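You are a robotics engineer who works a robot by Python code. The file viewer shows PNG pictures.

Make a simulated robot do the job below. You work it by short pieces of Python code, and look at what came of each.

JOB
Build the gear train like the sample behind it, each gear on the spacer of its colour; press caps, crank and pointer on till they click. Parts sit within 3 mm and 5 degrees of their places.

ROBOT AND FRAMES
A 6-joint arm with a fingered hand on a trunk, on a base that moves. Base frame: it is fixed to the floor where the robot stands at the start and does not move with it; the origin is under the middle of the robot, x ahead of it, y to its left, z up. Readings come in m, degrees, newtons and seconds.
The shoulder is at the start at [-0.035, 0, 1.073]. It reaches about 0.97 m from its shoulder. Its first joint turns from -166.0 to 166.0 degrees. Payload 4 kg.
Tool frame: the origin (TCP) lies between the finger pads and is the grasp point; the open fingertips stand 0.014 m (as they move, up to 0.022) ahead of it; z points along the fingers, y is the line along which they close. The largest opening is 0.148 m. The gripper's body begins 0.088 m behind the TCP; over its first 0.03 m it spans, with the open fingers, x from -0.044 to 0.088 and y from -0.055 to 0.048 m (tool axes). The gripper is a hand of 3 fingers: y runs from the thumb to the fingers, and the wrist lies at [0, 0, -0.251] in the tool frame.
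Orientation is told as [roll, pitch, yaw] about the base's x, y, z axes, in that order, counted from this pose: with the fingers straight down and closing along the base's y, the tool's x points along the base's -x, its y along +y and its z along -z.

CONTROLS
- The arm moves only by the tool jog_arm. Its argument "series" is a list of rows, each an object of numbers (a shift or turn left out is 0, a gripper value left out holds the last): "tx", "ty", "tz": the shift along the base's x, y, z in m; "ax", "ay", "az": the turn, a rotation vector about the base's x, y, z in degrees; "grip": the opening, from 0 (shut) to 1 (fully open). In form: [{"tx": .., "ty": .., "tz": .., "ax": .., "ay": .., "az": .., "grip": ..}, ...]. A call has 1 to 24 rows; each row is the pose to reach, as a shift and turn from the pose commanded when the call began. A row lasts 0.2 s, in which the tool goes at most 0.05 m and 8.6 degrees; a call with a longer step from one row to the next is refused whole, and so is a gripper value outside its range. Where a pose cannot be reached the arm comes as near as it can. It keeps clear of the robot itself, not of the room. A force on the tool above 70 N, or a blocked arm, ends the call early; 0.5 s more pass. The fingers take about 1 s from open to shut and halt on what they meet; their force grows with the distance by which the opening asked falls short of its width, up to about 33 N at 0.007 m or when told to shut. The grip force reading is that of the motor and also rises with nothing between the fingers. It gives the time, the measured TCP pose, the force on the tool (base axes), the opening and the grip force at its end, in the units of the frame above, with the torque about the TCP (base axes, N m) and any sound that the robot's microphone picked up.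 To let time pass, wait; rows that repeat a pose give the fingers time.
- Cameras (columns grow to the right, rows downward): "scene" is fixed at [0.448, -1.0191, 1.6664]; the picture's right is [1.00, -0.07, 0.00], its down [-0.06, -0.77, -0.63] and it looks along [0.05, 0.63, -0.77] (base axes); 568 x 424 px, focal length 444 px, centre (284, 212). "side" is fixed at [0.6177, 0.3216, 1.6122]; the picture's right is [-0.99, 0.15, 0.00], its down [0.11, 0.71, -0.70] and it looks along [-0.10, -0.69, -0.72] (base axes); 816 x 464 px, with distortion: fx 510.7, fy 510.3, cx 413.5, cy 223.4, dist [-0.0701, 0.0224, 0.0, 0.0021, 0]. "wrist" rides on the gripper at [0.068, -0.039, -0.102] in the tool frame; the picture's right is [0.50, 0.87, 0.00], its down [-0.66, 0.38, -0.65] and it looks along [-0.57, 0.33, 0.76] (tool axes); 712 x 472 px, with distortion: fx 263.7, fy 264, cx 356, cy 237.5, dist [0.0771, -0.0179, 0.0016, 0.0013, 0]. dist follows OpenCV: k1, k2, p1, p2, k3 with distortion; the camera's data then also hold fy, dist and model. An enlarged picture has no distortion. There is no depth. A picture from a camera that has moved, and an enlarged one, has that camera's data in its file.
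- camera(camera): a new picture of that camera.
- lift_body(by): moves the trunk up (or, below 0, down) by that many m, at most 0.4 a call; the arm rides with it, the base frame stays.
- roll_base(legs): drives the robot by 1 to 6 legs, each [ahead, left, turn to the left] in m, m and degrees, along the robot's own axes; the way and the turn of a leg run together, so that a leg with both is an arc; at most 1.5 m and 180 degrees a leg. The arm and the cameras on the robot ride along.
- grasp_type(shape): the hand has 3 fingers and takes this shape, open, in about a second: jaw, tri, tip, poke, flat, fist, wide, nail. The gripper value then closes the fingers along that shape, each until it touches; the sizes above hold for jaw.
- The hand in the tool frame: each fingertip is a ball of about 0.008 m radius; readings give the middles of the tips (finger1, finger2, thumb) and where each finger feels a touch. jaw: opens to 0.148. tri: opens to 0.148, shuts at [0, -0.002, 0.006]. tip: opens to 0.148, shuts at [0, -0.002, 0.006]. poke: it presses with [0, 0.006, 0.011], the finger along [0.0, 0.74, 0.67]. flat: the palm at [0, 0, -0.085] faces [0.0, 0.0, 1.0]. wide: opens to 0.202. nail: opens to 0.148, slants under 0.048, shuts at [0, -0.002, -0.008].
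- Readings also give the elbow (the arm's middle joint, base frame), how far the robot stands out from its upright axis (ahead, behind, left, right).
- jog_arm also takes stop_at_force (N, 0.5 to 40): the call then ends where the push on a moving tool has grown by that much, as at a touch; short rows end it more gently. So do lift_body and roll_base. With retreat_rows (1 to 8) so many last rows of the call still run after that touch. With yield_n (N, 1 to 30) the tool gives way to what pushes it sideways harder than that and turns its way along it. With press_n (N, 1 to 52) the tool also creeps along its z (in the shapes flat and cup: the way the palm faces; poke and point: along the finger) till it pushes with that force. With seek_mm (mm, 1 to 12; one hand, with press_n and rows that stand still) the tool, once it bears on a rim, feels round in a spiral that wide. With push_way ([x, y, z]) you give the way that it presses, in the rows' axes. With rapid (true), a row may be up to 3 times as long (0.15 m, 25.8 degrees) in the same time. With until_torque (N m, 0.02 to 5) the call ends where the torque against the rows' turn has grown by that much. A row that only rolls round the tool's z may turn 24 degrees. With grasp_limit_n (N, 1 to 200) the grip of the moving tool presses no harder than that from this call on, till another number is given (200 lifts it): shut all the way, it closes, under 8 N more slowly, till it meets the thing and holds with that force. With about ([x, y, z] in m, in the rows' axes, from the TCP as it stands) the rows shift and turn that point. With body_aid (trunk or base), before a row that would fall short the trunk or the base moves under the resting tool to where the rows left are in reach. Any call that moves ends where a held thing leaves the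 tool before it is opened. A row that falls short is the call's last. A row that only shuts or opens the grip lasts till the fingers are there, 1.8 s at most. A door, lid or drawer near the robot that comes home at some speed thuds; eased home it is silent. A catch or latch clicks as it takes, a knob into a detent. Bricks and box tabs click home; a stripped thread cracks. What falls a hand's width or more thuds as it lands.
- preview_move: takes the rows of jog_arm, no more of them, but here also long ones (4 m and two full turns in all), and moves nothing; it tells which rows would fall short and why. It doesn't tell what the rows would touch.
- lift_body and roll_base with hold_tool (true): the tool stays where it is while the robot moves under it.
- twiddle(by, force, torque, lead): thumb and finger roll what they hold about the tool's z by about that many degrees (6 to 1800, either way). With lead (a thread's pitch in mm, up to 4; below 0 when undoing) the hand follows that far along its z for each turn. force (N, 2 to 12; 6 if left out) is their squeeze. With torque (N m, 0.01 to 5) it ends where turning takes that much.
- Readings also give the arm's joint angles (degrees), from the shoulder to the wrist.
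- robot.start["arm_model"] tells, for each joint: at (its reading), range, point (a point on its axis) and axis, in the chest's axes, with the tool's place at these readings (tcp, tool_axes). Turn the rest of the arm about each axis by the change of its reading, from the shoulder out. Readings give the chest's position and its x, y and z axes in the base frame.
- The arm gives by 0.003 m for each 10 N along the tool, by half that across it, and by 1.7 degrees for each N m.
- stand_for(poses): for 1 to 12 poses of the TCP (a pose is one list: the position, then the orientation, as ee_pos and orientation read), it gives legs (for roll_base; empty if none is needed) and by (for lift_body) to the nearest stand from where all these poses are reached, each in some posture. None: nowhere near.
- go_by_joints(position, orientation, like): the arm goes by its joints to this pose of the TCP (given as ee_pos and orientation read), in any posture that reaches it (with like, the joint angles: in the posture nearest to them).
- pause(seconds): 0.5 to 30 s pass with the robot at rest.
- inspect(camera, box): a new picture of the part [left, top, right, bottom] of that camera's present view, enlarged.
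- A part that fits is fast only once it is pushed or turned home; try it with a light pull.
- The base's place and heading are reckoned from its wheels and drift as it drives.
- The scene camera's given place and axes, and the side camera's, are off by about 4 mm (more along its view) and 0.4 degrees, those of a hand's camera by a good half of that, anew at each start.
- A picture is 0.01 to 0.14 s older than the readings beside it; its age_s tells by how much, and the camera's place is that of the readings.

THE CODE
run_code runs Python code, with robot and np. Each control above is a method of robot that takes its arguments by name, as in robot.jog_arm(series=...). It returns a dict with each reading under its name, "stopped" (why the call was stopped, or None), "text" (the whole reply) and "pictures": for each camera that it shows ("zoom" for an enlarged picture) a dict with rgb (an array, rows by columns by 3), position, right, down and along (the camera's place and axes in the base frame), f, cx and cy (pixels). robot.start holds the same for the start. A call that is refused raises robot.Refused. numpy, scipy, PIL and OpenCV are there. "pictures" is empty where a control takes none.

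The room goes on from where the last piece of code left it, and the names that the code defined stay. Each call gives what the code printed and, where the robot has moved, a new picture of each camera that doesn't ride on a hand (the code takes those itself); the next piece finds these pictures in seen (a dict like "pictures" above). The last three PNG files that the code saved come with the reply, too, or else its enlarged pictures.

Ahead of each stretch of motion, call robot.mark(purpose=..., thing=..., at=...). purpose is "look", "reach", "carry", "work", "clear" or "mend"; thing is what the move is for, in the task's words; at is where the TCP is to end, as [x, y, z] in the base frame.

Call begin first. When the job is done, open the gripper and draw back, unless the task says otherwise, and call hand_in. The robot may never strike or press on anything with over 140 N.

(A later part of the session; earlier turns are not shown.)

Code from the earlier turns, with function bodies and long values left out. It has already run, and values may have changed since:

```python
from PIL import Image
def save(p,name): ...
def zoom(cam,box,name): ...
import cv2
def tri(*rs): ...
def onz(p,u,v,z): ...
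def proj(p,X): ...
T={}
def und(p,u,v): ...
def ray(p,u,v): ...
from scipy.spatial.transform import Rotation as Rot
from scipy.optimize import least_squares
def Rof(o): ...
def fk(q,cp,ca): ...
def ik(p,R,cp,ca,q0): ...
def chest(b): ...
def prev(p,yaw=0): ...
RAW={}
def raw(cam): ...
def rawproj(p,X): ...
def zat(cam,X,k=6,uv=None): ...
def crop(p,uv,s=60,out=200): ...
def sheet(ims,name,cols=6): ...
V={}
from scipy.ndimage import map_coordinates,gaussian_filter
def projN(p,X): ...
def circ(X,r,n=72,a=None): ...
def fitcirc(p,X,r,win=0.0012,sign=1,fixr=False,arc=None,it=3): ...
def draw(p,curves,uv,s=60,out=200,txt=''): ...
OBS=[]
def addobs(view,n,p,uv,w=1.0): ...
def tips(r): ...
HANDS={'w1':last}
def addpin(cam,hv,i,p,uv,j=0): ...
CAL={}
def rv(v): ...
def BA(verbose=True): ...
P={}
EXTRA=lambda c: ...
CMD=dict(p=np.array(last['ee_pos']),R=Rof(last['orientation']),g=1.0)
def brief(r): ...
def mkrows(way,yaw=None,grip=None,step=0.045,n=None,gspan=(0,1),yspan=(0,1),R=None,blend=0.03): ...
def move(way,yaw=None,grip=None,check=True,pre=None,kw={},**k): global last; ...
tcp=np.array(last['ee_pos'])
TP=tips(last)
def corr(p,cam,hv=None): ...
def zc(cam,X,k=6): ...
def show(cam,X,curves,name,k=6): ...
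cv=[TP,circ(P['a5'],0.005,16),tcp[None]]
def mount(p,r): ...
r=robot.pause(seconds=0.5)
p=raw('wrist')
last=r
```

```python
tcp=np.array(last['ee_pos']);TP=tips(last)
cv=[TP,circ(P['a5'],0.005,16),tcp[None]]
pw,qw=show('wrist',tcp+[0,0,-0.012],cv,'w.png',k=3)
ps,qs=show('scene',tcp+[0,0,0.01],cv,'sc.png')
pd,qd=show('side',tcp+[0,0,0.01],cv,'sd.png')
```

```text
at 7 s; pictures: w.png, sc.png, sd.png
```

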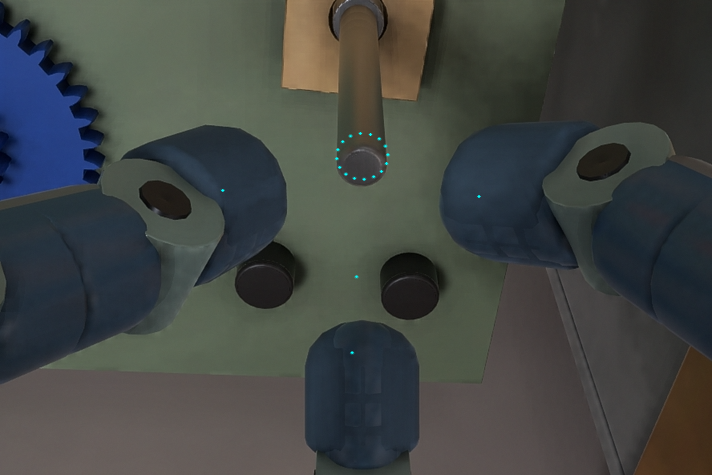

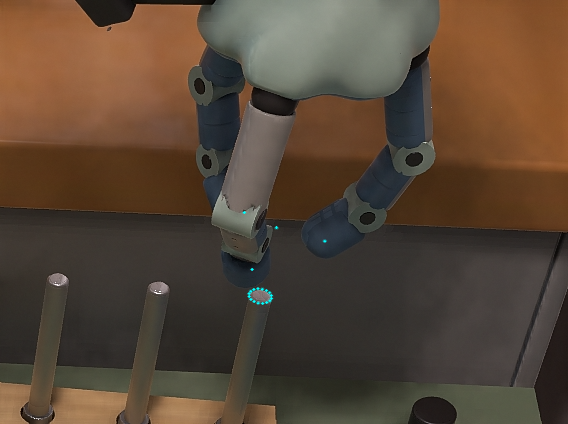

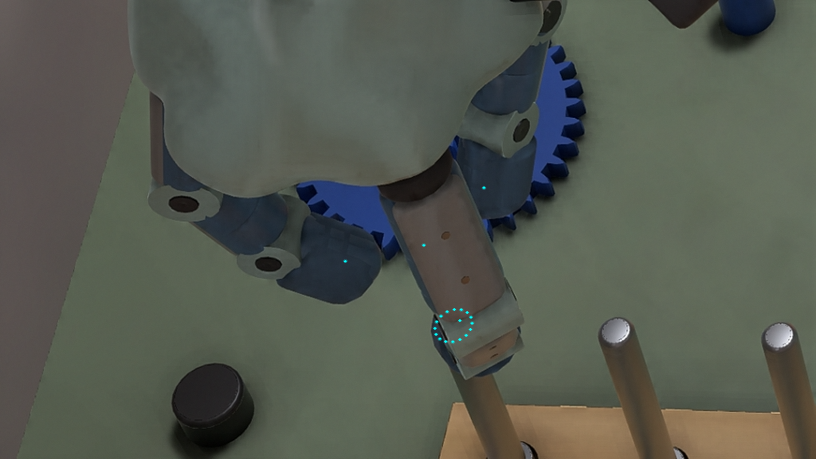

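```python
HANDS['w2']=last
def meas(cam,n,X,r,hv=None,sign=1,win=0.001,w=1.0,add=True,k=6,fixr=False,arc=None,s=None,it=3):
    p,q=zc(cam,X,k)
    Y,rr,e=fitcirc(q,X,r,win=win,sign=sign,fixr=fixr,arc=arc,it=it)
    uv=proj(q,Y);print(cam,n,Y,'d mm',(Y-X)[:2]*1e3,'dia',round(rr*2e3,2),'res',round(e,3))
    if add: addobs(hv or cam,n,p,uv,w)
    s=s or 2.2*np.abs(projN(q,circ(Y,rr,12))-uv).max()
    IMS.append(draw(q,[circ(Y,rr,24)],uv,s=s,out=300,txt=n));return Y
IMS=[]
meas('wrist','a5',P['a5']+[0.001,0,0],0.004,'w2',sign=0,add=False,win=0.0008)
meas('wrist','a4',P['a4']+[0.001,0,0],0.004,'w2',sign=-1,add=False,win=0.0008)
meas('wrist','sp_b',P['sp_b'],0.0054,'w2',add=False,win=0.002,it=4)
meas('wrist','g_b',P['g_b'],0.0054,'w2',add=False,win=0.002,it=4)
meas('side','a4',P['a4'],0.004,sign=-1,add=False,win=0.0008)
meas('side','a3',P['a3'],0.004,sign=-1,add=False,win=0.0008)
sheet(IMS,'m.png',3)
```

```text
wrist a5 [ 0.7838 -0.1198  0.9015] d mm [ 0.7669 -0.0281] dia 7.65 res 0.059
wrist a4 [ 0.7399 -0.1112  0.9015] d mm [ 0.8891 -0.0619] dia 7.8 res 0.066
wrist sp_b [ 0.7121 -0.2855  0.8338] d mm [ 2.0405 -0.5463] dia 11.24 res 0.041
wrist g_b [ 0.8137 -0.2521  0.8378] d mm [ 2.1626 -0.4122] dia 11.24 res 0.043
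side a4 [ 0.7379 -0.111   0.9015] d mm [-0.1406  0.1653] dia 7.45 res 0.017
side a3 [ 0.6938 -0.1025  0.9015] d mm [0.052  0.0709] dia 7.43 res 0.014
at 7 s; pictures: m.png
```

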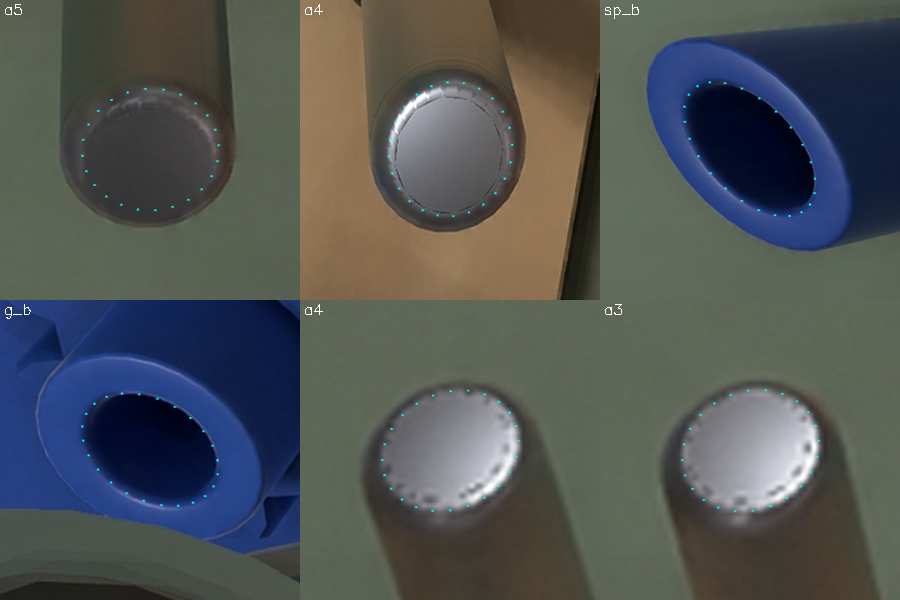

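```python
from scipy.spatial import ConvexHull
def prof(r,h,f=0.0015):
    # top at z=0, runs down to -h
    return [(r-f+f*np.sin(t),-f+f*np.cos(t)) for t in np.linspace(0,np.pi/2,6)]+[(r,-h)]
def solid(X,pr,tilt=(0,0),dr=0):
    Q=rv([tilt[0],tilt[1],0])
    M=np.concatenate([circ([0,0,z],r+dr,96) for r,z in pr]);return np.array(X)+M@Q.T,M
def outline(q,X,pr,tilt=(0,0),zr=(-1,1),n=160):
    W,M=solid(X,pr,tilt);uv=projN(q,W);h=ConvexHull(uv).vertices
    a=uv[h];b=uv[np.roll(h,-1)];L=np.linalg.norm(b-a,axis=1);cs=np.r_[0,np.cumsum(L)]
    s=np.linspace(0,cs[-1],n,endpoint=False);i=np.searchsorted(cs,s,'right')-1;t=((s-cs[i])/L[i])[:,None]
    Mm=M[h][i]*(1-t)+M[np.roll(h,-1)][i]*t
    d=(b-a)[i]/L[i][:,None];N=np.stack([d[:,1],-d[:,0]],1)
    k=(Mm[:,2]>=zr[0])&(Mm[:,2]<=zr[1]);return Mm[k],N[k]
def edges(q,uv,N,win):
    im=gaussian_filter(q['rgb'].astype(float),(0.8,0.8,0));H,W=im.shape[:2]
    ds=np.linspace(-win,win,41);out=[];ok=[]
    for c,nn in zip(uv,N):
        pts=c+np.outer(ds,nn)
        pr=np.stack([map_coordinates(im[...,j],[pts[:,1],pts[:,0]],order=1,mode='nearest') for j in range(3)],-1)
        g=np.linalg.norm(np.gradient(pr,axis=0),axis=1)/(ds[1]-ds[0])*np.exp(-0.5*(ds/win)**2);i=int(np.argmax(g))
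        good=0<i<40 and g[i]>1.5 and 2<c[0]<W-3 and 2<c[1]<H-3
        o=0.5*(g[i-1]-g[i+1])/(g[i-1]-2*g[i]+g[i+1]-1e-9) if good else 0
        out.append(c+nn*(ds[i]+o*(ds[1]-ds[0])));ok.append(good)
    return np.array(out),np.array(ok)
def fitsil(qs,X,pr,free='xy',zr=(-1,1),win=0.001,tilt=(0,0),it=4,zrs=None):
    par=dict(x=X[0],y=X[1],z=X[2],a=tilt[0],b=tilt[1],r=0.0)
    def W(pa,M):
        Mr=M.copy();n=np.linalg.norm(M[:,:2],axis=1,keepdims=True);Mr[:,:2]*=(n+pa['r'])/np.maximum(n,1e-6)
        return np.array([pa['x'],pa['y'],pa['z']])+Mr@rv([pa['a'],pa['b'],0]).T
    for k in range(it):
        D=[]
        for j,q in enumerate(qs):
            X=np.array([par['x'],par['y'],par['z']])
            M,N=outline(q,X,pr,(par['a'],par['b']),zr if zrs is None else zrs[j]);sc=q['f']/((X-q['position'])@q['along'])
            E,ok=edges(q,projN(q,W(par,M)),N,max(win*sc,2.0));D.append((q,M[ok],N[ok],E[ok],sc))
        def f(x):
            pa=dict(par);pa.update(zip(free,x))
            return np.concatenate([((projN(q,W(pa,M))-E)*N).sum(1)/sc*1e3 for q,M,N,E,sc in D])
        s=least_squares(f,[par[c] for c in free],loss='cauchy',f_scale=0.08,x_scale=1e-3);par.update(zip(free,s.x));win*=0.6
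    X=np.array([par['x'],par['y'],par['z']])
    return X,par,np.median(np.abs(s.fun)),[W(par,d[1]) for d in D]
def msil(cam,n,X,pr,hv=None,add=False,k=6,w=1.0,free='xy',ctr=None,**kw):
    p,q=zc(cam,X if ctr is None else ctr,k)
    Y,par,e,C=fitsil([q],X,pr,free=free,**kw)
    print(cam,n,Y,'d mm',(Y-X)*1e3,'tilt',np.degrees([par['a'],par['b']]),'dr',round(par['r']*1e3,2),'res',round(e,3))
    if add: addobs(hv or cam,n,p,proj(q,Y),w)
    uv=projN(q,C[0]);c=(uv.max(0)+uv.min(0))/2;s=0.7*(uv.max(0)-uv.min(0)).max()
    IMS.append(draw(q,[C[0][::3]],c,s=s,out=300,txt=n));return Y
AX=prof(0.005,0.03)
OBS[:]=[o for o in OBS if not(o['n'][0]=='a' and o['view'] in('scene','side') and o['n']!='a5')]
IMS=[]
for n in('a5','a4'): msil('wrist',n,P[n]+[0.002,0,0],AX,'w2',add=True,zr=(-0.015,1),free='xyr')
for n in('a1','a2','a3','a4'):
    for c in('scene','side'): msil(c,n,P[n],AX,add=True,zr=(-0.015,1),free='xyr',w=0.7)
meas('wrist','sp_b',P['sp_b'],0.0054,'w2',win=0.002,it=4)
meas('wrist','g_b',P['g_b'],0.0054,'w2',win=0.002,it=4)
sheet(IMS,'m.png',4)
# fingers' middle plane in the wrist view: TCP axis passes u=363 of pw
SYM=[(pw,363.2,last)]
def EXTRA(c):
    res=[]
    for p,u,r in SYM:
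        R=np.stack([p['right'],p['down'],p['along']],1);pos=p['position']+R@c['wrist'][:3];R=R@rv(c['wrist'][3:])
        X=np.array(r['ee_pos'])+Rof(r['orientation'])@[0,0,0.006];q=R.T@(X-pos)
        res.append((q[0]/q[2]-(u-p['cx'])/p['f'])*q[2]/0.0002)
    return res
BA()
```

```text
wrist a5 [ 0.7844 -0.12    0.9015] d mm [ 0.4028 -0.2165  0.    ] tilt [0. 0.] dr 0.0 res 0.006
wrist a4 [ 0.7402 -0.1114  0.9015] d mm [ 0.1142 -0.2027  0.    ] tilt [0. 0.] dr 0.01 res 0.009
scene a1 [ 0.6059 -0.0852  0.9015] d mm [0.26   0.1886 0.    ] tilt [0. 0.] dr -0.12 res 0.05
side a1 [ 0.6056 -0.0856  0.9015] d mm [ 0.0361 -0.1776  0.    ] tilt [0. 0.] dr -0.06 res 0.012
scene a2 [ 0.6498 -0.094   0.9015] d mm [ 0.077  -0.0574  0.    ] tilt [0. 0.] dr 0.08 res 0.043
side a2 [ 0.6497 -0.0932  0.9015] d mm [0.0245 0.7234 0.    ] tilt [0. 0.] dr -0.05 res 0.029
scene a3 [ 0.6939 -0.1025  0.9015] d mm [0.1417 0.0627 0.    ] tilt [0. 0.] dr 0.03 res 0.029
side a3 [ 0.6937 -0.1018  0.9015] d mm [-0.0274  0.7927  0.    ] tilt [0. 0.] dr -0.09 res 0.031
scene a4 [ 0.738  -0.1112  0.9015] d mm [-0.0252  0.0148  0.    ] tilt [0. 0.] dr 0.02 res 0.039
side a4 [ 0.7378 -0.1103  0.9015] d mm [-0.2295  0.8674  0.    ] tilt [0. 0.] dr -0.06 res 0.031
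wrist sp_b [ 0.7121 -0.2855  0.8338] d mm [ 2.0381 -0.5437] dia 11.23 res 0.044
wrist g_b [ 0.8137 -0.2521  0.8378] d mm [ 2.1462 -0.4179] dia 11.22 res 0.048
scene [-0.4729 -3.4921  4.802 ] [-0.3092  0.3622 -0.1827] sd [1.156  0.9888 2.5666]
side [ 2.7981 -2.9425  0.4453] [-0.0614  0.1826  0.5438] sd [1.2602 0.9092 2.427 ]
wrist [-0.9659  0.4238  2.5978] [ 0.0404 -0.1111  0.0521] sd [0.3325 1.5259 1.775 ]
pin [ -3.329    8.0813 -24.5246]
w1 [ 0.0952 -0.0201  0.0715] [-0.0014  0.0113 -0.0182]
w2 [-0.1035  0.0398 -0.087 ] [-0.0141 -0.0237 -0.0175]
a1 [ 0.6074 -0.0855  0.9007] [0.4 0.5 2.4]
a2 [ 0.6515 -0.0937  0.9005] [0.4 0.5 2.4]
a3 [ 0.6957 -0.1024  0.9005] [0.4 0.4 2.4]
a4 [ 0.7399 -0.1114  0.9005] [0.4 0.4 2.4]
a5 [ 0.7841 -0.1202  0.9005] [0.5 0.4 2.4]
g_b [ 0.8131 -0.2526  0.837 ] [0.4 0.4 2.4]
g_g [ 0.4449 -0.2974  0.8474] [0.4 0.4 2.4]
g_y [ 0.7722 -0.4006  0.857 ] [0.4 0.4 2.4]
h1 [ 0.4748 -0.4519  0.8227] [0.5 0.4 2.4]
h2 [ 0.4967 -0.4946  0.8227] [0.5 0.4 2.4]
h3 [ 0.4591 -0.5352  0.8227] [0.5 0.5 2.4]
h4 [ 0.4818 -0.5911  0.8227] [0.5 0.5 2.4]
h5 [ 0.4501 -0.6511  0.8227] [0.6 0.5 2.4]
sp_b [ 0.7114 -0.2856  0.8329] [0.4 0.4 2.4]
sp_g [ 0.4366 -0.2105  0.8232] [0.5 0.5 2.4]
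sp_o [ 0.657  -0.5881  0.8431] [0.5 0.4 2.4]
sp_r [ 0.588  -0.5438  0.8123] [0.5 0.4 2.4]
sp_y [ 0.6894 -0.4305  0.8128] [0.4 0.4 2.4]
[('side', 'a5', array([-0.06,  0.31])), ('w1', 'a1', array([-0.3 , -0.08])), ('side', 'a4', array([-0.1, -0.3])), ('scene', 'pin0', array([-0.17,  0.01])), ('scene', 'pin1', array([0.13, 0.17])), ('side', 'pin0', array([ 0.16, -0.05])), ('side', 'pin1', array([0.1 , 0.04])), ('w1', 'pin0', array([0.19, 0.02])), ('w1', 'pin2', array([0.37, 0.73]))]
at 7 s; pictures: m.png
```

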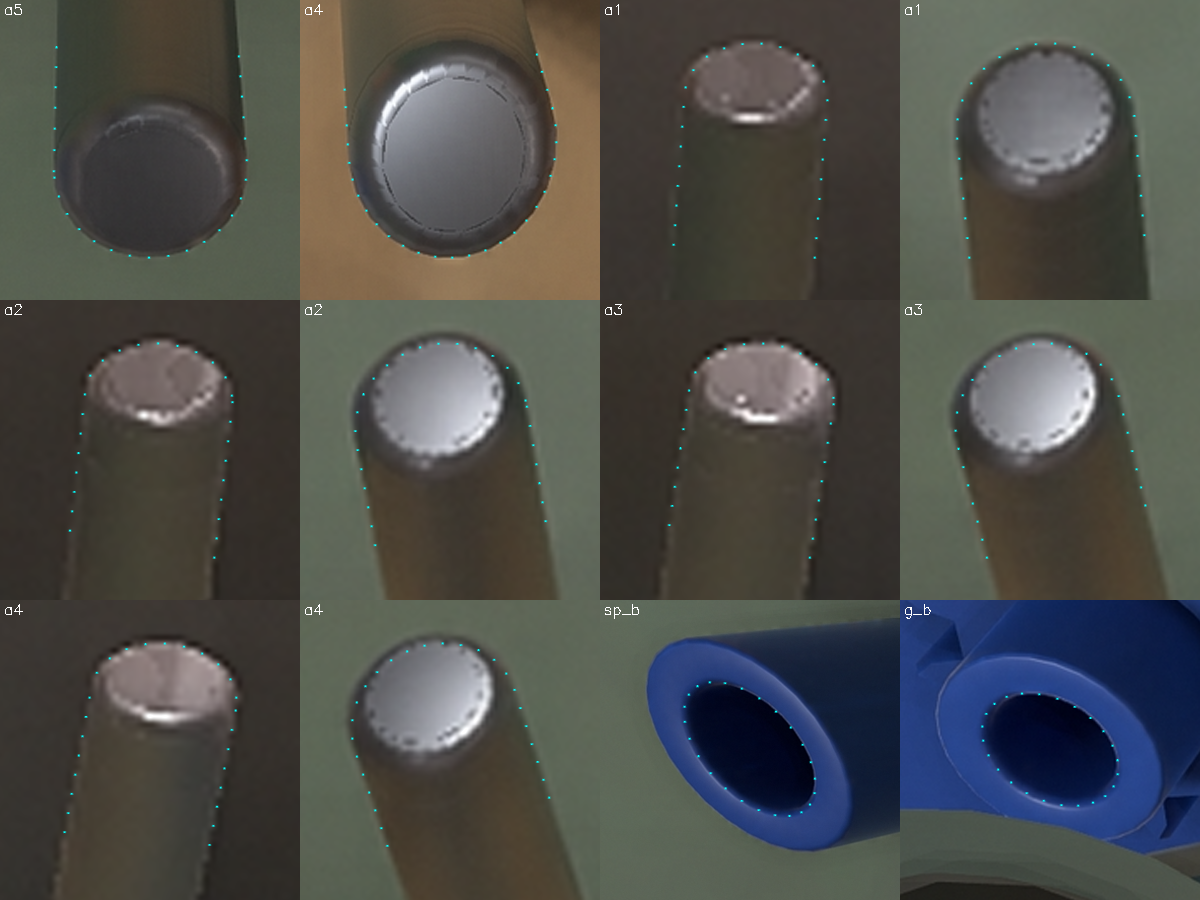

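```python
OBS[:]=[o for o in OBS if not(o['view']=='side' and o['n'] in('a2','a3','a4'))]
for n,(u,v) in dict(a2=(287,700),a3=(487,699),a4=(686,698)).items():
    p=V[('side',n)];addobs('side',n,p,proj(p,T[n])+(np.array([u%200,v%200])-100)*0.6,w=0.4)
def grip(g,lim=None,**kw):
    global last
    k=dict(kw)
    if lim: k['grasp_limit_n']=lim
    last=robot.jog_arm(series=[dict(grip=g)],**k);CMD['g']=g;brief(last);return last
d=np.array([0.7845,-0.1214,0.8885])-np.array(last['ee_pos'])
move([CMD['p']+[d[0],d[1],-0.02],CMD['p']+d],step=0.025)
grip(0,15)
raw('wrist');raw('scene');raw('side');tcp=np.array(last['ee_pos']);TP=tips(last)
cv=[TP,tcp[None]]
pw,qw=show('wrist',tcp+[0,0,-0.02],cv,'w.png',k=3)
ps,qs=show('scene',tcp+[0,0,-0.02],cv,'sc.png')
```

```text
{'clock': 8.0, 'ee_pos': [0.7845, -0.1202, 0.8875], 'orientation': [-0.2, 0.1, -35.1], 'contact_force': [-0.5, -0.4, 0.2], 'torque': [0.01, -0.01, -0.02], 'width': 0.0305, 'gripper_force': 0.2, 'stopped': None}
    fingertips: [[0.0202, 0.0112, 0.0062], [-0.0207, 0.0109, 0.0068], [0.0, -0.0239, 0.0062]] | joint angles: [-15.2, 48.5, 0.0, 55.4, -2.8, 67.0, -39.2] | joints allow a turn about the tool's z of: [210.0, -130.0]
    cmd [ 0.7847 -0.12    0.888 ] err mm [-0.2 -0.2 -0.5]
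{'clock': 9.5, 'ee_pos': [0.7847, -0.1201, 0.8876], 'orientation': [-0.2, 0.1, -35.1], 'contact_force': [0.5, -0.3, 0.3], 'torque': [0.0, 0.0, 0.04], 'width': 0.0066, 'gripper_force': 15.2, 'stopped': None}
    mean force: [-0.05, -0.02, 0.22] | fingertips: [[0.0079, 0.0047, 0.0051], [-0.0086, 0.0048, 0.0059], [-0.0004, -0.0111, 0.0051]] | touch: [[0.0044, 0.0017, 0.0044], [-0.0041, 0.0015, 0.0063], [0.0001, -0.0061, 0.0045]] | joint angles: [-15.2, 48.5, 0.0, 55.4, -2.8, 66.9, -39.2] | joints allow a turn about the tool's z of: [210.0, -130.0]
at 10 s; pictures: scene, side, w.png, sc.png
```

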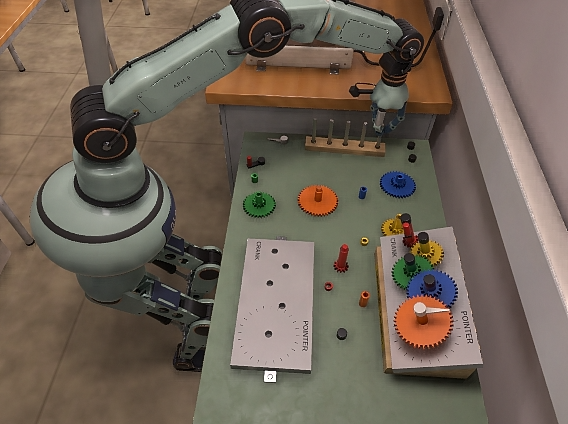

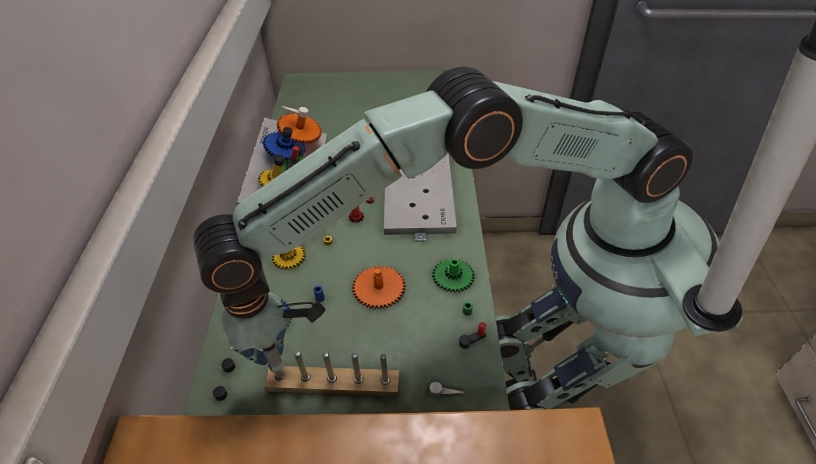

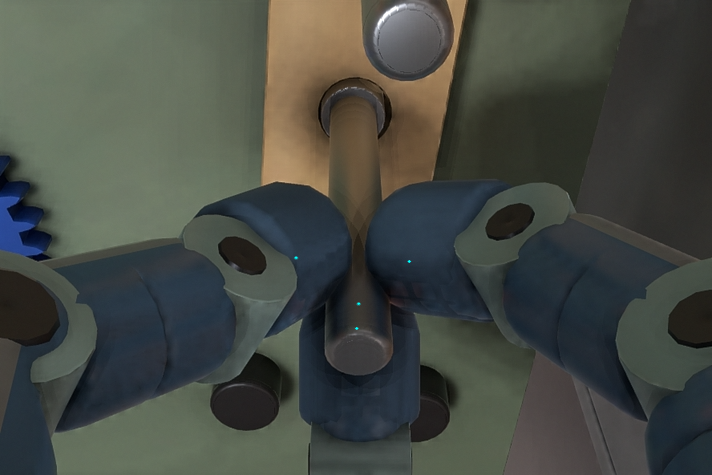

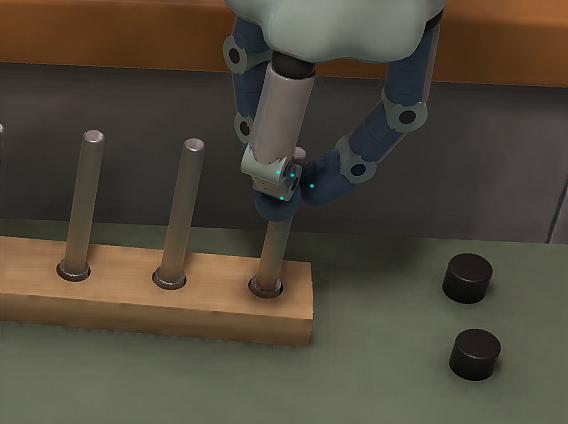

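```python
def circum(t):
    t=np.array(t)[:,:2];A=2*(t[1:]-t[0]);b=(t[1:]**2).sum(1)-(t[0]**2).sum();c=np.linalg.solve(A,b);return c,np.linalg.norm(t[0]-c)
print(circum(last['touch']))
IMS=[]
HANDS['w3']=last
msil('wrist','a4',P['a4'],AX,'w3',add=True,zr=(-0.004,1),free='xy',k=4)
ytop=msil('wrist','a5',np.array([0.7845,-0.1205,0.9005]),AX,zr=(-0.008,1),free='xy',k=4)
GR=dict(top=Rof(last['orientation']).T@(ytop-last['ee_pos']));print(GR)
sheet(IMS,'m.png',4)
def off(yaw,c=(0.0001,-0.0011)): return Rof([0,0,yaw])@np.r_[c,0]
h=P['h5'];tgt=np.r_[(h-off(-35))[:2],0.918]
robot.mark(purpose="carry",thing="axle to the pointer hole",at=[tgt[0],tgt[1],0.889])
move([CMD['p']+[0,0,0.022]],step=0.008,kw=dict(stop_at_force=10))
move([CMD['p']+[0,0,0.055],[tgt[0]+0.01,tgt[1]+0.02,0.965],tgt],blend=0.04)
raw('wrist');raw('scene');raw('side');tcp=np.array(last['ee_pos']);TP=tips(last)
cv=[circ(P['h5'],0.0075,24)]
pw,qw=show('wrist',tcp+[0,0,-0.05],cv,'w.png',k=3)
ps,qs=show('scene',tcp+[0,0,-0.05],cv,'sc.png')
pd,qd=show('side',tcp+[0,0,-0.05],cv,'sd.png')
```

```text
(array([ 0.0002, -0.0011]), np.float64(0.005024238257041335))
wrist a4 [ 0.7398 -0.1112  0.9005] d mm [-0.1017  0.1337  0.    ] tilt [0. 0.] dr 0.0 res 0.01
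wrist a5 [ 0.7839 -0.1201  0.9005] d mm [-0.5603  0.3599  0.    ] tilt [0. 0.] dr 0.0 res 0.012
{'top': array([ 0.0006, -0.0005, -0.0129])}
{'clock': 11.0, 'ee_pos': [0.7855, -0.1205, 0.9098], 'orientation': [-0.1, 0.1, -35.1], 'contact_force': [0.0, -0.2, -0.7], 'torque': [-0.01, 0.02, -0.02], 'width': 0.0076, 'gripper_force': 15.3, 'stopped': None}
    fingertips: [[0.0079, 0.0047, 0.0051], [-0.0079, 0.0049, 0.0053], [-0.0004, -0.0111, 0.0051]] | touch: [[0.0036, 0.0019, 0.004], [-0.0042, 0.0022, 0.0056], [-0.0001, -0.0055, 0.0052]] | joint angles: [-15.3, 47.2, 0.0, 54.3, -2.7, 69.4, -39.3] | joints allow a turn about the tool's z of: [210.0, -130.0]
    cmd [ 0.7847 -0.12    0.91  ] err mm [ 0.8 -0.5 -0.2]
{'clock': 14.9, 'ee_pos': [0.4506, -0.6518, 0.9185], 'orientation': [-0.1, 0.2, -35.1], 'contact_force': [0.2, -0.9, -1.6], 'torque': [0.01, 0.05, 0.02], 'width': 0.0076, 'gripper_force': 14.8, 'stopped': None}
    fingertips: [[0.0072, 0.0033, 0.0049], [-0.0079, 0.0049, 0.0053], [-0.0004, -0.0111, 0.0051]] | touch: [[0.0033, 0.0022, 0.0055], [-0.0049, 0.0023, 0.0058], [-0.0008, -0.0056, 0.0048]] | joint angles: [50.7, 21.7, 0.0, 107.0, 10.3, 45.8, -112.9] | joints allow a turn about the tool's z of: [280.0, -60.0]
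    cmd [ 0.4508 -0.6502  0.918 ] err mm [-0.2254 -1.5893  0.5   ]
at 15 s; pictures: scene, side, w.png, sc.png, sd.png
```

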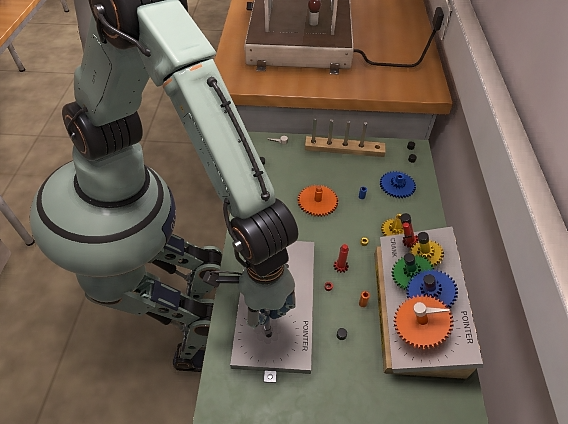

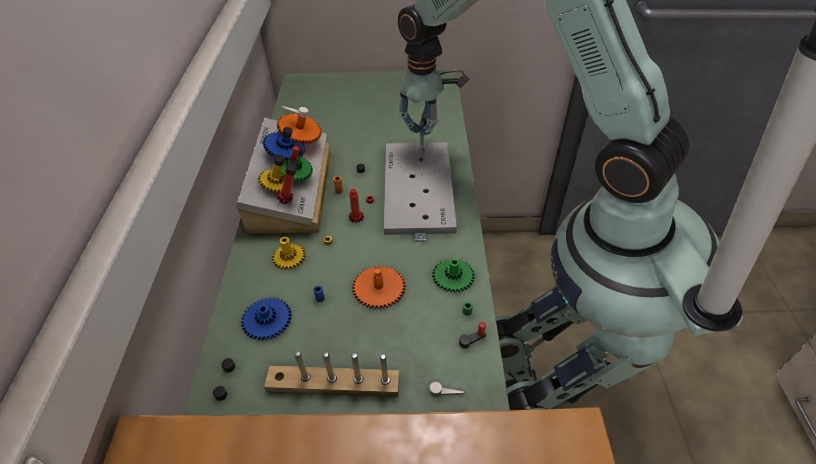

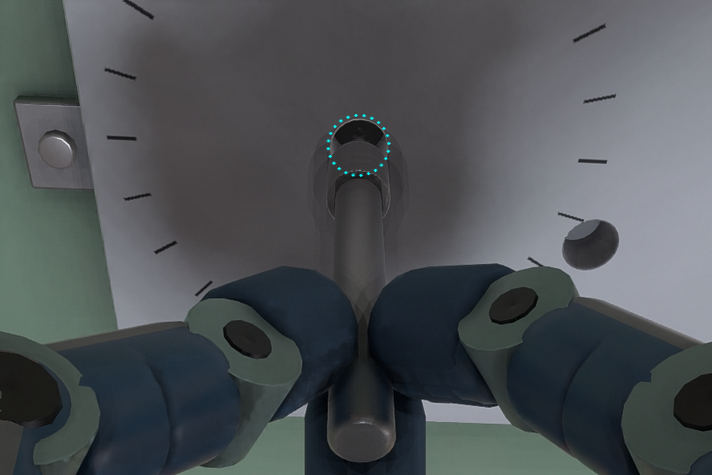

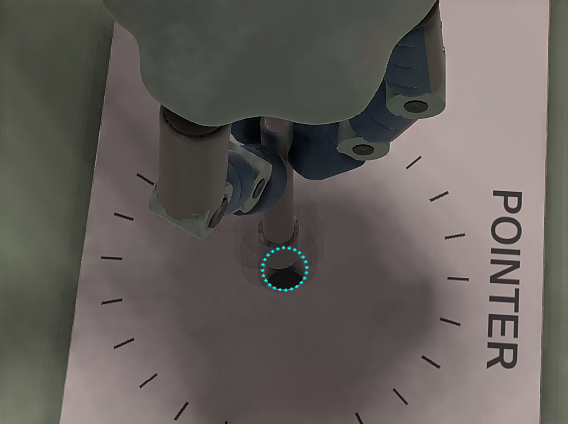

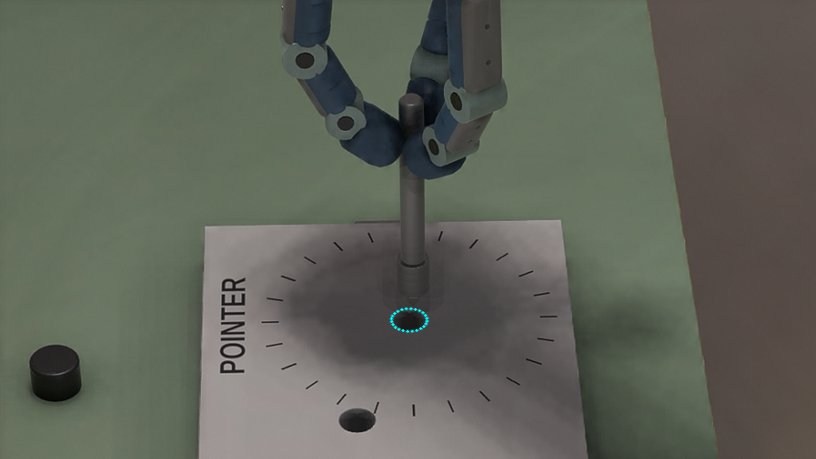

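```python
def enh(im):
    a=im.astype(float);lo,hi=np.percentile(a,0.5),np.percentile(a,99.7);return np.clip((a-lo)/(hi-lo)*255,0,255).astype(np.uint8)
def avgz(cam,X,k=6,n=3):
    L=[zc(cam,X,k) for _ in range(n)];p,q=L[0];rgb=np.mean([l[0]['rgb'] for l in L],0).astype(np.uint8);p['rgb']=rgb;q['rgb']=rgb;return p,q
def views(X,curves,name='m.png',half=0.022,cams=('wrist','scene','side'),k=6,out=400,e=True):
    ims=[];Q={}
    for c in cams:
        p,q=avgz(c,X,k);Q[c]=(p,q);sc=q['f']/((X-q['position'])@q['along'])
        im,M=crop(q,proj(q,X),half*sc,out);im=enh(im) if e else im.copy()
        for C in curves:
            for a in projN(q,C)@M[:,:2].T+M[:,2]: cv2.circle(im,(int(round(a[0]*16)),int(round(a[1]*16))),10,(0,255,255),-1,cv2.LINE_AA,4)
        ims.append(im);Q[c+'M']=M
    sheet(ims,name,len(cams));return Q
def uncrop(Q,c,u,v):
    M=Q[c+'M'];return np.linalg.solve(M[:,:2],np.array([u%400,v])-M[:,2])
def tri3(Q,**uv): return tri(*[ray(Q[c][1],*uncrop(Q,c,*uv[c])) for c in uv])
Q=views(P['h5']+[0,0,0.016],[circ(P['h5'],0.0075,16)])
```

```text
at 15 s; pictures: m.png
```

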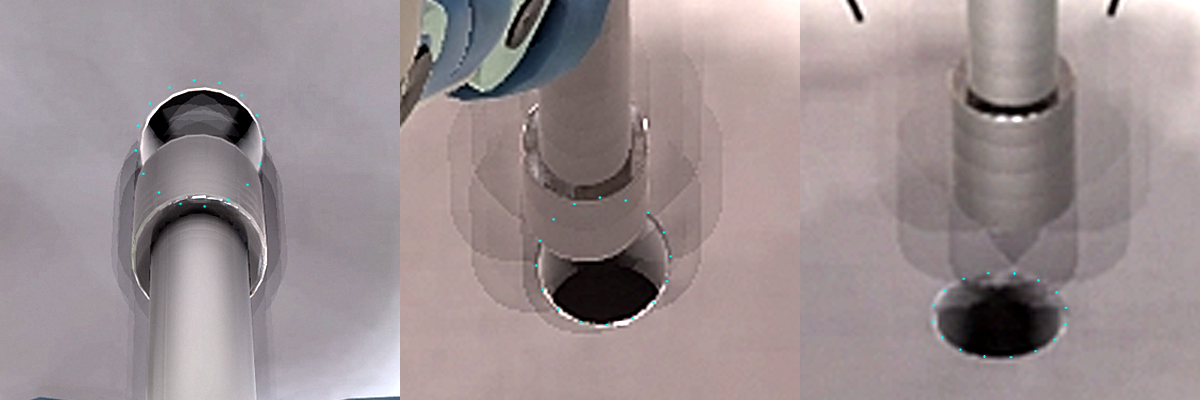

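```python
HANDS['w4']=last;IMS=[]
meas('wrist','h5',P['h5']+[0.0008,0,0],0.0075,'w4',sign=0,arc=(85,265),fixr=True,win=0.0007)
meas('wrist','h4',P['h4'],0.0075,'w4',sign=0,win=0.0015,it=4)
meas('wrist','h3',P['h3'],0.0075,'w4',sign=0,win=0.0015,it=4)
meas('wrist','sp_r',P['sp_r'],0.0055,'w4',sign=1,win=0.0015,it=4,add=False)
sheet(IMS,'m2.png',4)
SYM=[]
EXTRA=lambda c:[]
BA()
for c in('wrist','scene','side'): Q[c]=(Q[c][0],corr(Q[c][0],c))
print(tri3(Q,wrist=(200,259),scene=(586,143),side=(1014,88)))
```

```text
wrist h5 [ 0.4514 -0.6509  0.8227] d mm [0.4692 0.1405] dia 15.0 res 0.069
wrist h4 [ 0.4826 -0.5911  0.8227] d mm [ 0.7774 -0.0583] dia 15.05 res 0.017
wrist h3 [ 0.4599 -0.5355  0.8227] d mm [ 0.8045 -0.3123] dia 15.03 res 0.025
wrist sp_r [ 0.5874 -0.5449  0.8123] d mm [-0.5633 -1.071 ] dia 12.18 res 0.139
scene [ 0.911  -3.3903  4.3773] [-0.2754  0.3166 -0.2564] sd [1.2492 0.8394 2.5329]
side [ 1.8249 -2.9506  0.3991] [-0.0601  0.1004  0.5017] sd [1.0984 0.8056 2.4384]
wrist [-1.0729  0.8348  2.2694] [ 0.0297 -0.0247  0.0536] sd [0.2903 1.5491 1.7944]
pin [ -3.3507   8.0656 -24.9956]
w1 [ 0.7925 -0.0324 -0.1368] [-0.0405 -0.0255  0.0067]
w2 [-0.1601  0.1343 -0.0901] [-0.0027 -0.0214  0.0148]
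w3 [ 0.0689 -0.0266  0.0233] [0.0007 0.0024 0.0007]
w4 [-0.3109 -0.0451  0.2139] [ 0.0485  0.0125 -0.0432]
a1 [ 0.6074 -0.0853  0.9015] [0.4 0.4 2.4]
a2 [ 0.6514 -0.094   0.9014] [0.4 0.4 2.4]
a3 [ 0.6956 -0.1025  0.9014] [0.4 0.4 2.4]
a4 [ 0.7398 -0.1113  0.9014] [0.4 0.3 2.4]
a5 [ 0.784  -0.1199  0.9014] [0.4 0.3 2.4]
g_b [ 0.8133 -0.252   0.8377] [0.4 0.3 2.4]
g_g [ 0.4454 -0.2972  0.8479] [0.4 0.3 2.4]
g_y [ 0.7726 -0.4     0.8576] [0.4 0.3 2.4]
h1 [ 0.4755 -0.4517  0.8232] [0.5 0.3 2.4]
h2 [ 0.4974 -0.4943  0.8232] [0.5 0.3 2.4]
h3 [ 0.4599 -0.535   0.8232] [0.5 0.3 2.4]
h4 [ 0.4827 -0.5908  0.8232] [0.5 0.3 2.4]
h5 [ 0.4511 -0.6507  0.8233] [0.6 0.4 2.4]
sp_b [ 0.7117 -0.2851  0.8336] [0.4 0.3 2.4]
sp_g [ 0.437  -0.2104  0.8238] [0.4 0.4 2.4]
sp_o [ 0.6578 -0.5876  0.8436] [0.5 0.4 2.4]
sp_r [ 0.5888 -0.5434  0.8129] [0.5 0.3 2.4]
sp_y [ 0.6899 -0.43    0.8134] [0.4 0.3 2.4]
[('scene', 'pin0', array([-0.2 ,  0.03])), ('scene', 'pin1', array([0.15, 0.26])), ('side', 'pin0', array([ 0.07, -0.07])), ('side', 'pin1', array([-0.06, -0.07])), ('w1', 'pin0', array([ 0.09, -0.05])), ('w1', 'pin2', array([0.28, 0.59]))]
(array([ 0.4499, -0.6509,  0.8545]), [np.float64(0.00024660845355572883), np.float64(3.832494970453918e-05), np.float64(0.0002613874069139726)])
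at 15 s; pictures: m2.png
```

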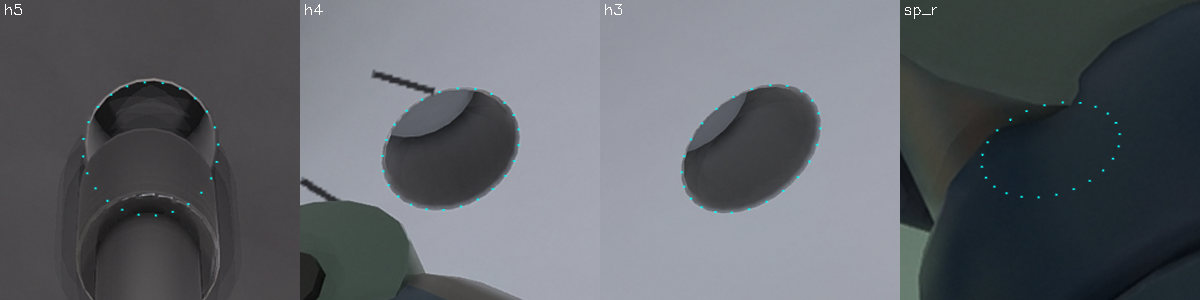

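```python
OBS[:]=[o for o in OBS if not(o['view']=='w4' and o['n']=='h5')]
des=np.array(last['ee_pos'])+[0.0012,0.0002,0];print(des)
move([[des[0],des[1],0.912],[des[0],des[1],0.9045]],step=0.008)
raw('wrist');raw('scene');raw('side')
Q=views(P['h5']+[0,0,0.008],[circ(P['h5'],0.0075,16)],half=0.018)
```

```text
[ 0.4518 -0.6516  0.9185]
{'clock': 15.7, 'ee_pos': [0.4522, -0.6534, 0.903], 'orientation': [-0.1, 0.2, -35.1], 'contact_force': [0.1, -0.2, -0.9], 'torque': [0.0, -0.01, 0.04], 'width': 0.0077, 'gripper_force': 15.1, 'stopped': None}
    fingertips: [[0.0072, 0.0033, 0.0049], [-0.0087, 0.0051, 0.0052], [-0.0004, -0.0111, 0.0051]] | touch: [[0.0039, 0.0025, 0.0054], [-0.0053, 0.0021, 0.005], [-0.0012, -0.0055, 0.0052]] | joint angles: [50.5, 23.2, 0.0, 107.2, 10.5, 44.0, -113.1] | joints allow a turn about the tool's z of: [280.0, -60.0]
    cmd [ 0.4518 -0.6516  0.9045] err mm [ 0.4 -1.8 -1.5]
at 16 s; pictures: scene, side, m.png
```

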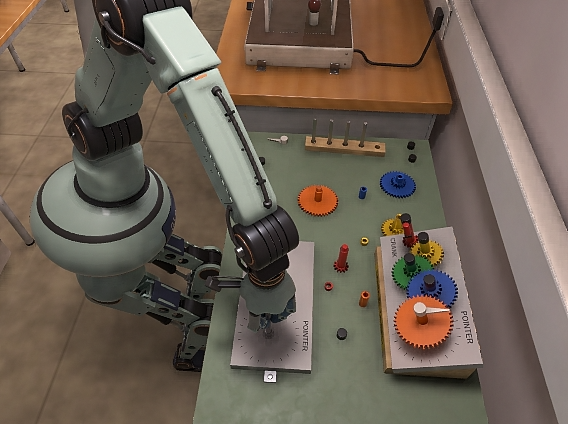

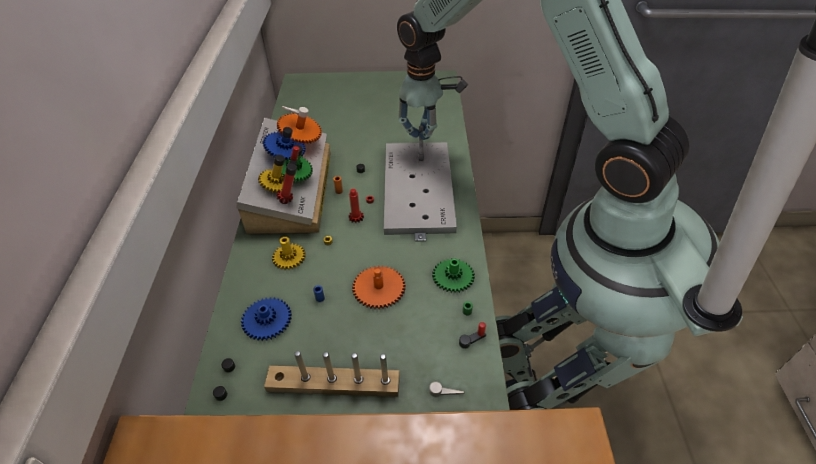

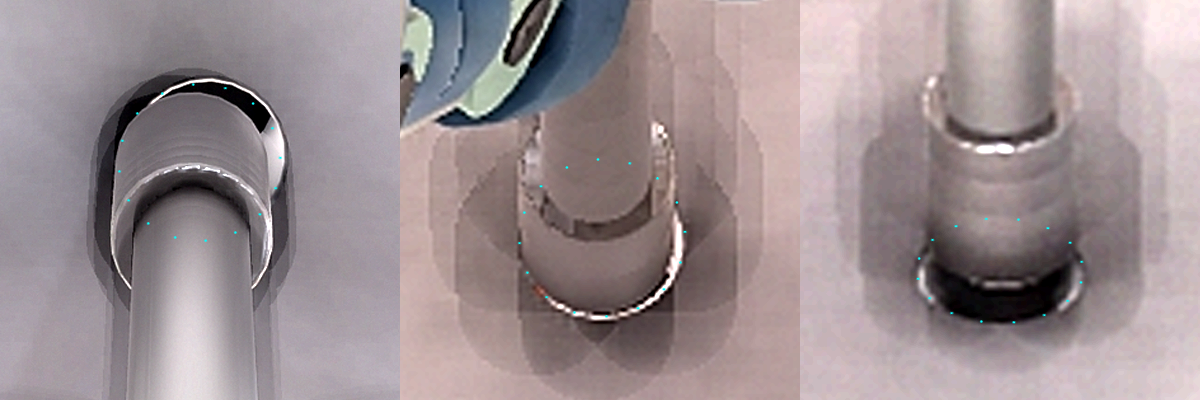

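```python
def rel(d,n=1,**kw):
    d=np.array(d,float)
    return move([CMD['p']+d],n=n,check=False,**kw)
rel([0.00025,0.00135,0])
raw('wrist');raw('scene');raw('side');print(RAW['wrist']['position'])
Q=views(P['h5']+[0,0,0.008],[circ(P['h5'],0.0075,16)],half=0.018)
```

```text
{'clock': 16.3, 'ee_pos': [0.452, -0.6511, 0.9032], 'orientation': [-0.1, 0.1, -35.1], 'contact_force': [-0.4, -0.5, -0.1], 'torque': [0.02, -0.02, 0.02], 'width': 0.0077, 'gripper_force': 14.9, 'stopped': None}
    fingertips: [[0.0072, 0.0033, 0.0049], [-0.0087, 0.0051, 0.0052], [-0.0004, -0.0111, 0.0051]] | touch: [[0.0045, 0.0013, 0.0049], [-0.005, 0.002, 0.0049], [-0.0004, -0.0061, 0.004]] | joint angles: [50.4, 23.0, 0.0, 107.4, 10.5, 43.9, -112.9] | joints allow a turn about the tool's z of: [280.0, -60.0]
    cmd [ 0.452  -0.6503  0.9045] err mm [-0.05 -0.85 -1.3 ]
[ 0.3735 -0.6442  1.0059]
at 16 s; pictures: scene, side, m.png
```

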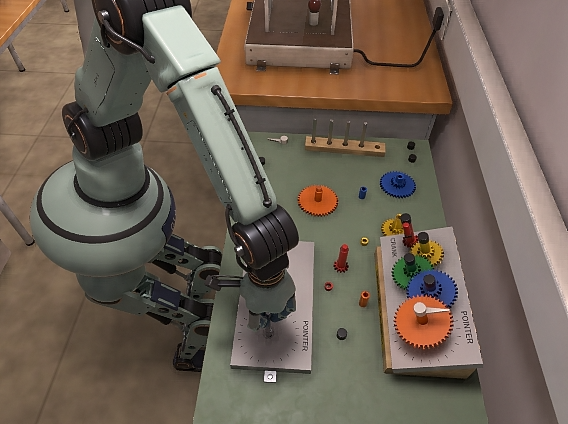

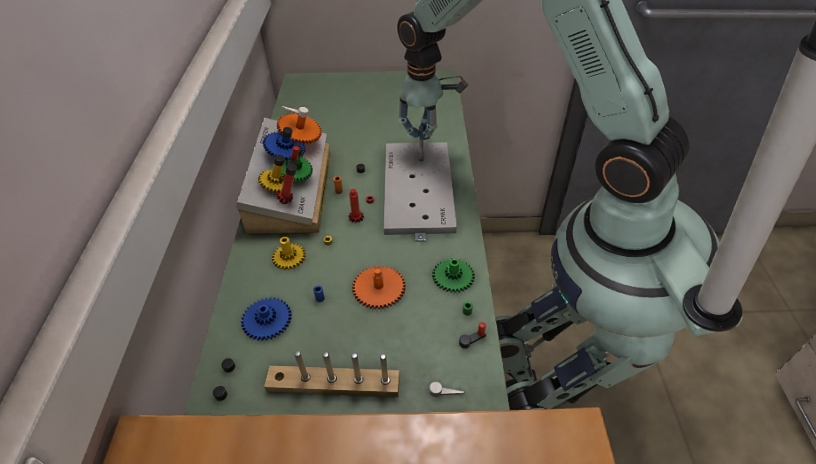

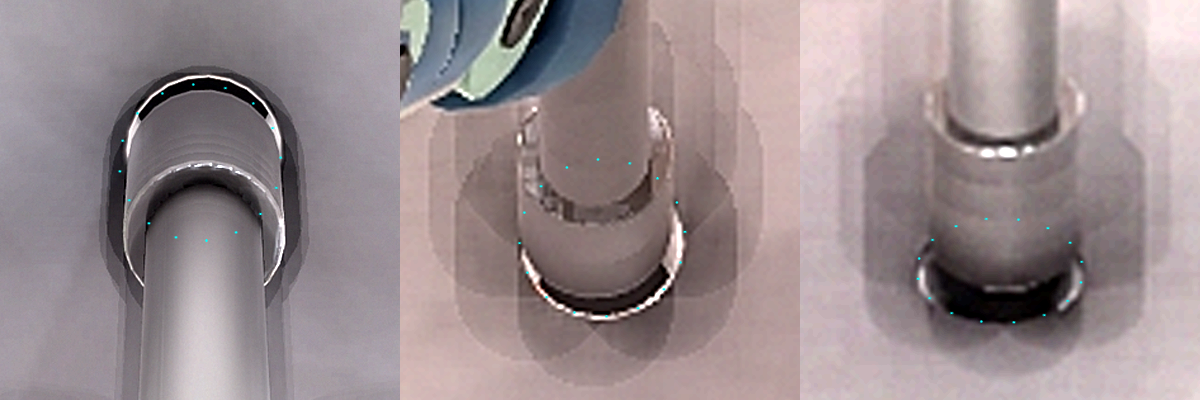

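```python
MP=np.array([0.0679,-0.0400,-0.1021]);MR=mount(V[('wrist','h1')],HANDS['w1'])[1]
MR=Rot.from_matrix([MR,mount(pw if False else RAW['wrist'],last)[1]]).mean().as_matrix()
def tcpw(p=None):
    p=p or RAW['wrist'];R=np.stack([p['right'],p['down'],p['along']],1)@MR.T
    return p['position']-R@MP,R
print(tcpw()[0])
rows=[dict(tx=0.0003,tz=-0.002)]+[dict(tx=0.0003,tz=-z) for z in (0.005,0.009,0.013,0.016,0.018,0.020)]
last=robot.jog_arm(series=rows,stop_at_force=6);brief(last)
raw('wrist');raw('scene');raw('side');print(tcpw()[0])
Q=views(P['h5']+[0,0,0.008],[circ(P['h5'],0.0075,16)],half=0.018)
```

```text
[ 0.4518 -0.6506  0.9036]
{'clock': 18.0, 'ee_pos': [0.4524, -0.6499, 0.8851], 'orientation': [-0.2, 0.1, -35.1], 'contact_force': [-1.0, 0.1, 2.5], 'torque': [0.0, -0.03, 0.03], 'width': 0.0077, 'gripper_force': 15.2, 'stopped': None}
    fingertips: [[0.0072, 0.0033, 0.0049], [-0.0087, 0.0051, 0.0052], [-0.0004, -0.0111, 0.0051]] | touch: [[0.0038, 0.0014, 0.0046], [-0.0054, 0.002, 0.0047], [-0.0015, -0.0063, 0.0041]] | joint angles: [49.9, 25.0, 0.0, 108.0, 11.0, 41.3, -113.2] | joints allow a turn about the tool's z of: [280.0, -60.0]
[ 0.4532 -0.6501  0.8841]
at 18 s; pictures: scene, side, m.png
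```

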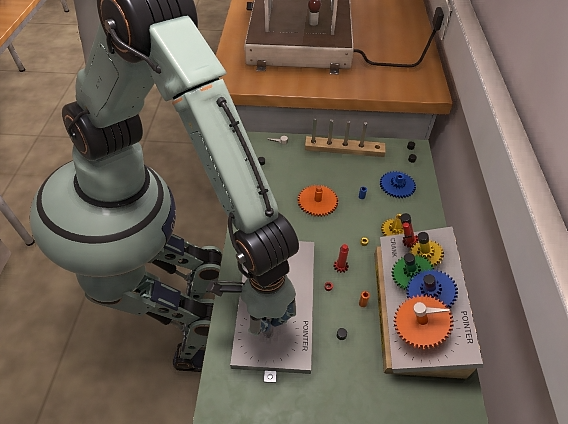

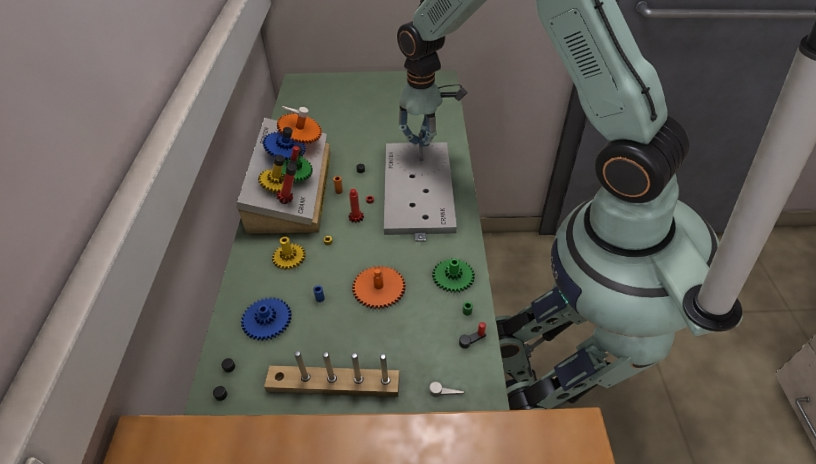

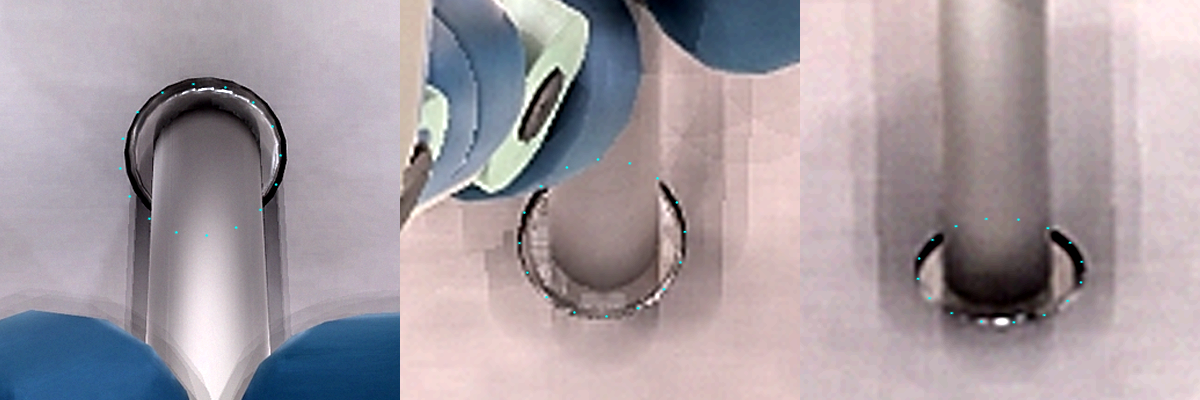

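```python
CMD['p']=CMD['p']+[0.0003,0,-0.020]+np.array([0.0002,-0.0005,-0.0003])
def look():
    raw('wrist');raw('scene');raw('side');t=tcpw()[0];print('    tcp(cam)',t,'err mm',(t-CMD['p'])*1e3);return t
def release(g,thing,up):
    robot.mark(purpose="clear",thing=thing,at=[float(x) for x in CMD['p']+[0,0,up]])
    grip(g)
def reach_axle(n,zc_=0.955):
    t=np.r_[(P[n]-off(-35))[:2],0.8875]
    robot.mark(purpose="reach",thing="axle",at=[float(x) for x in t])
    move([np.r_[CMD['p'][:2],zc_],np.r_[t[:2],zc_],t],blend=0.03)
release(0.18,"axle",0.04)
reach_axle('a4')
look()
IMS=[];y=msil('wrist','a4',P['a4'],AX,zr=(-0.008,1),k=4,win=0.002,it=5);t,R=tcpw();print('axle in tool',R.T@(y-t)*1e3)
sheet(IMS,'m2.png')
Q=views(P['h5']+[0,0,0.04],[circ(P['h5']+[0,0,0.0775],0.005,16)],half=0.05,cams=('scene','side'),e=False)
```

```text
{'clock': 19.0, 'ee_pos': [0.4529, -0.6503, 0.8845], 'orientation': [-0.1, 0.1, -35.1], 'contact_force': [-0.3, 0.0, -0.2], 'torque': [0.01, -0.02, 0.0], 'width': 0.0285, 'gripper_force': 0.1, 'stopped': None}
    mean force: [-0.35, 0.0, 1.44] | fingertips: [[0.0177, 0.0096, 0.0052], [-0.0191, 0.0106, 0.0059], [0.0002, -0.0222, 0.0056]] | joint angles: [49.9, 25.0, 0.0, 108.0, 11.0, 41.3, -113.2] | joints allow a turn about the tool's z of: [280.0, -60.0]
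{'clock': 23.3, 'ee_pos': [0.7424, -0.111, 0.8868], 'orientation': [-0.2, 0.1, -35.1], 'contact_force': [0.5, -0.1, -0.3], 'torque': [-0.02, -0.01, 0.02], 'width': 0.0285, 'gripper_force': 0.1, 'stopped': None}
    fingertips: [[0.0186, 0.0113, 0.0058], [-0.0191, 0.0106, 0.0059], [0.0004, -0.0216, 0.0047]] | joint angles: [-17.1, 41.3, 0.0, 69.8, -3.3, 59.8, -36.8] | joints allow a turn about the tool's z of: [210.0, -130.0]
    cmd [ 0.7405 -0.1104  0.8875] err mm [ 1.8784 -0.5781 -0.7   ]
    tcp(cam) [ 0.7421 -0.1109  0.8876] err mm [ 1.5717 -0.4463  0.1094]
wrist a4 [ 0.7404 -0.1111  0.9014] d mm [0.6054 0.1616 0.    ] tilt [0. 0.] dr 0.0 res 0.017
axle in tool [  1.2484  -1.2069 -13.7977]
at 23 s; pictures: scene, side, m2.png, m.png
```

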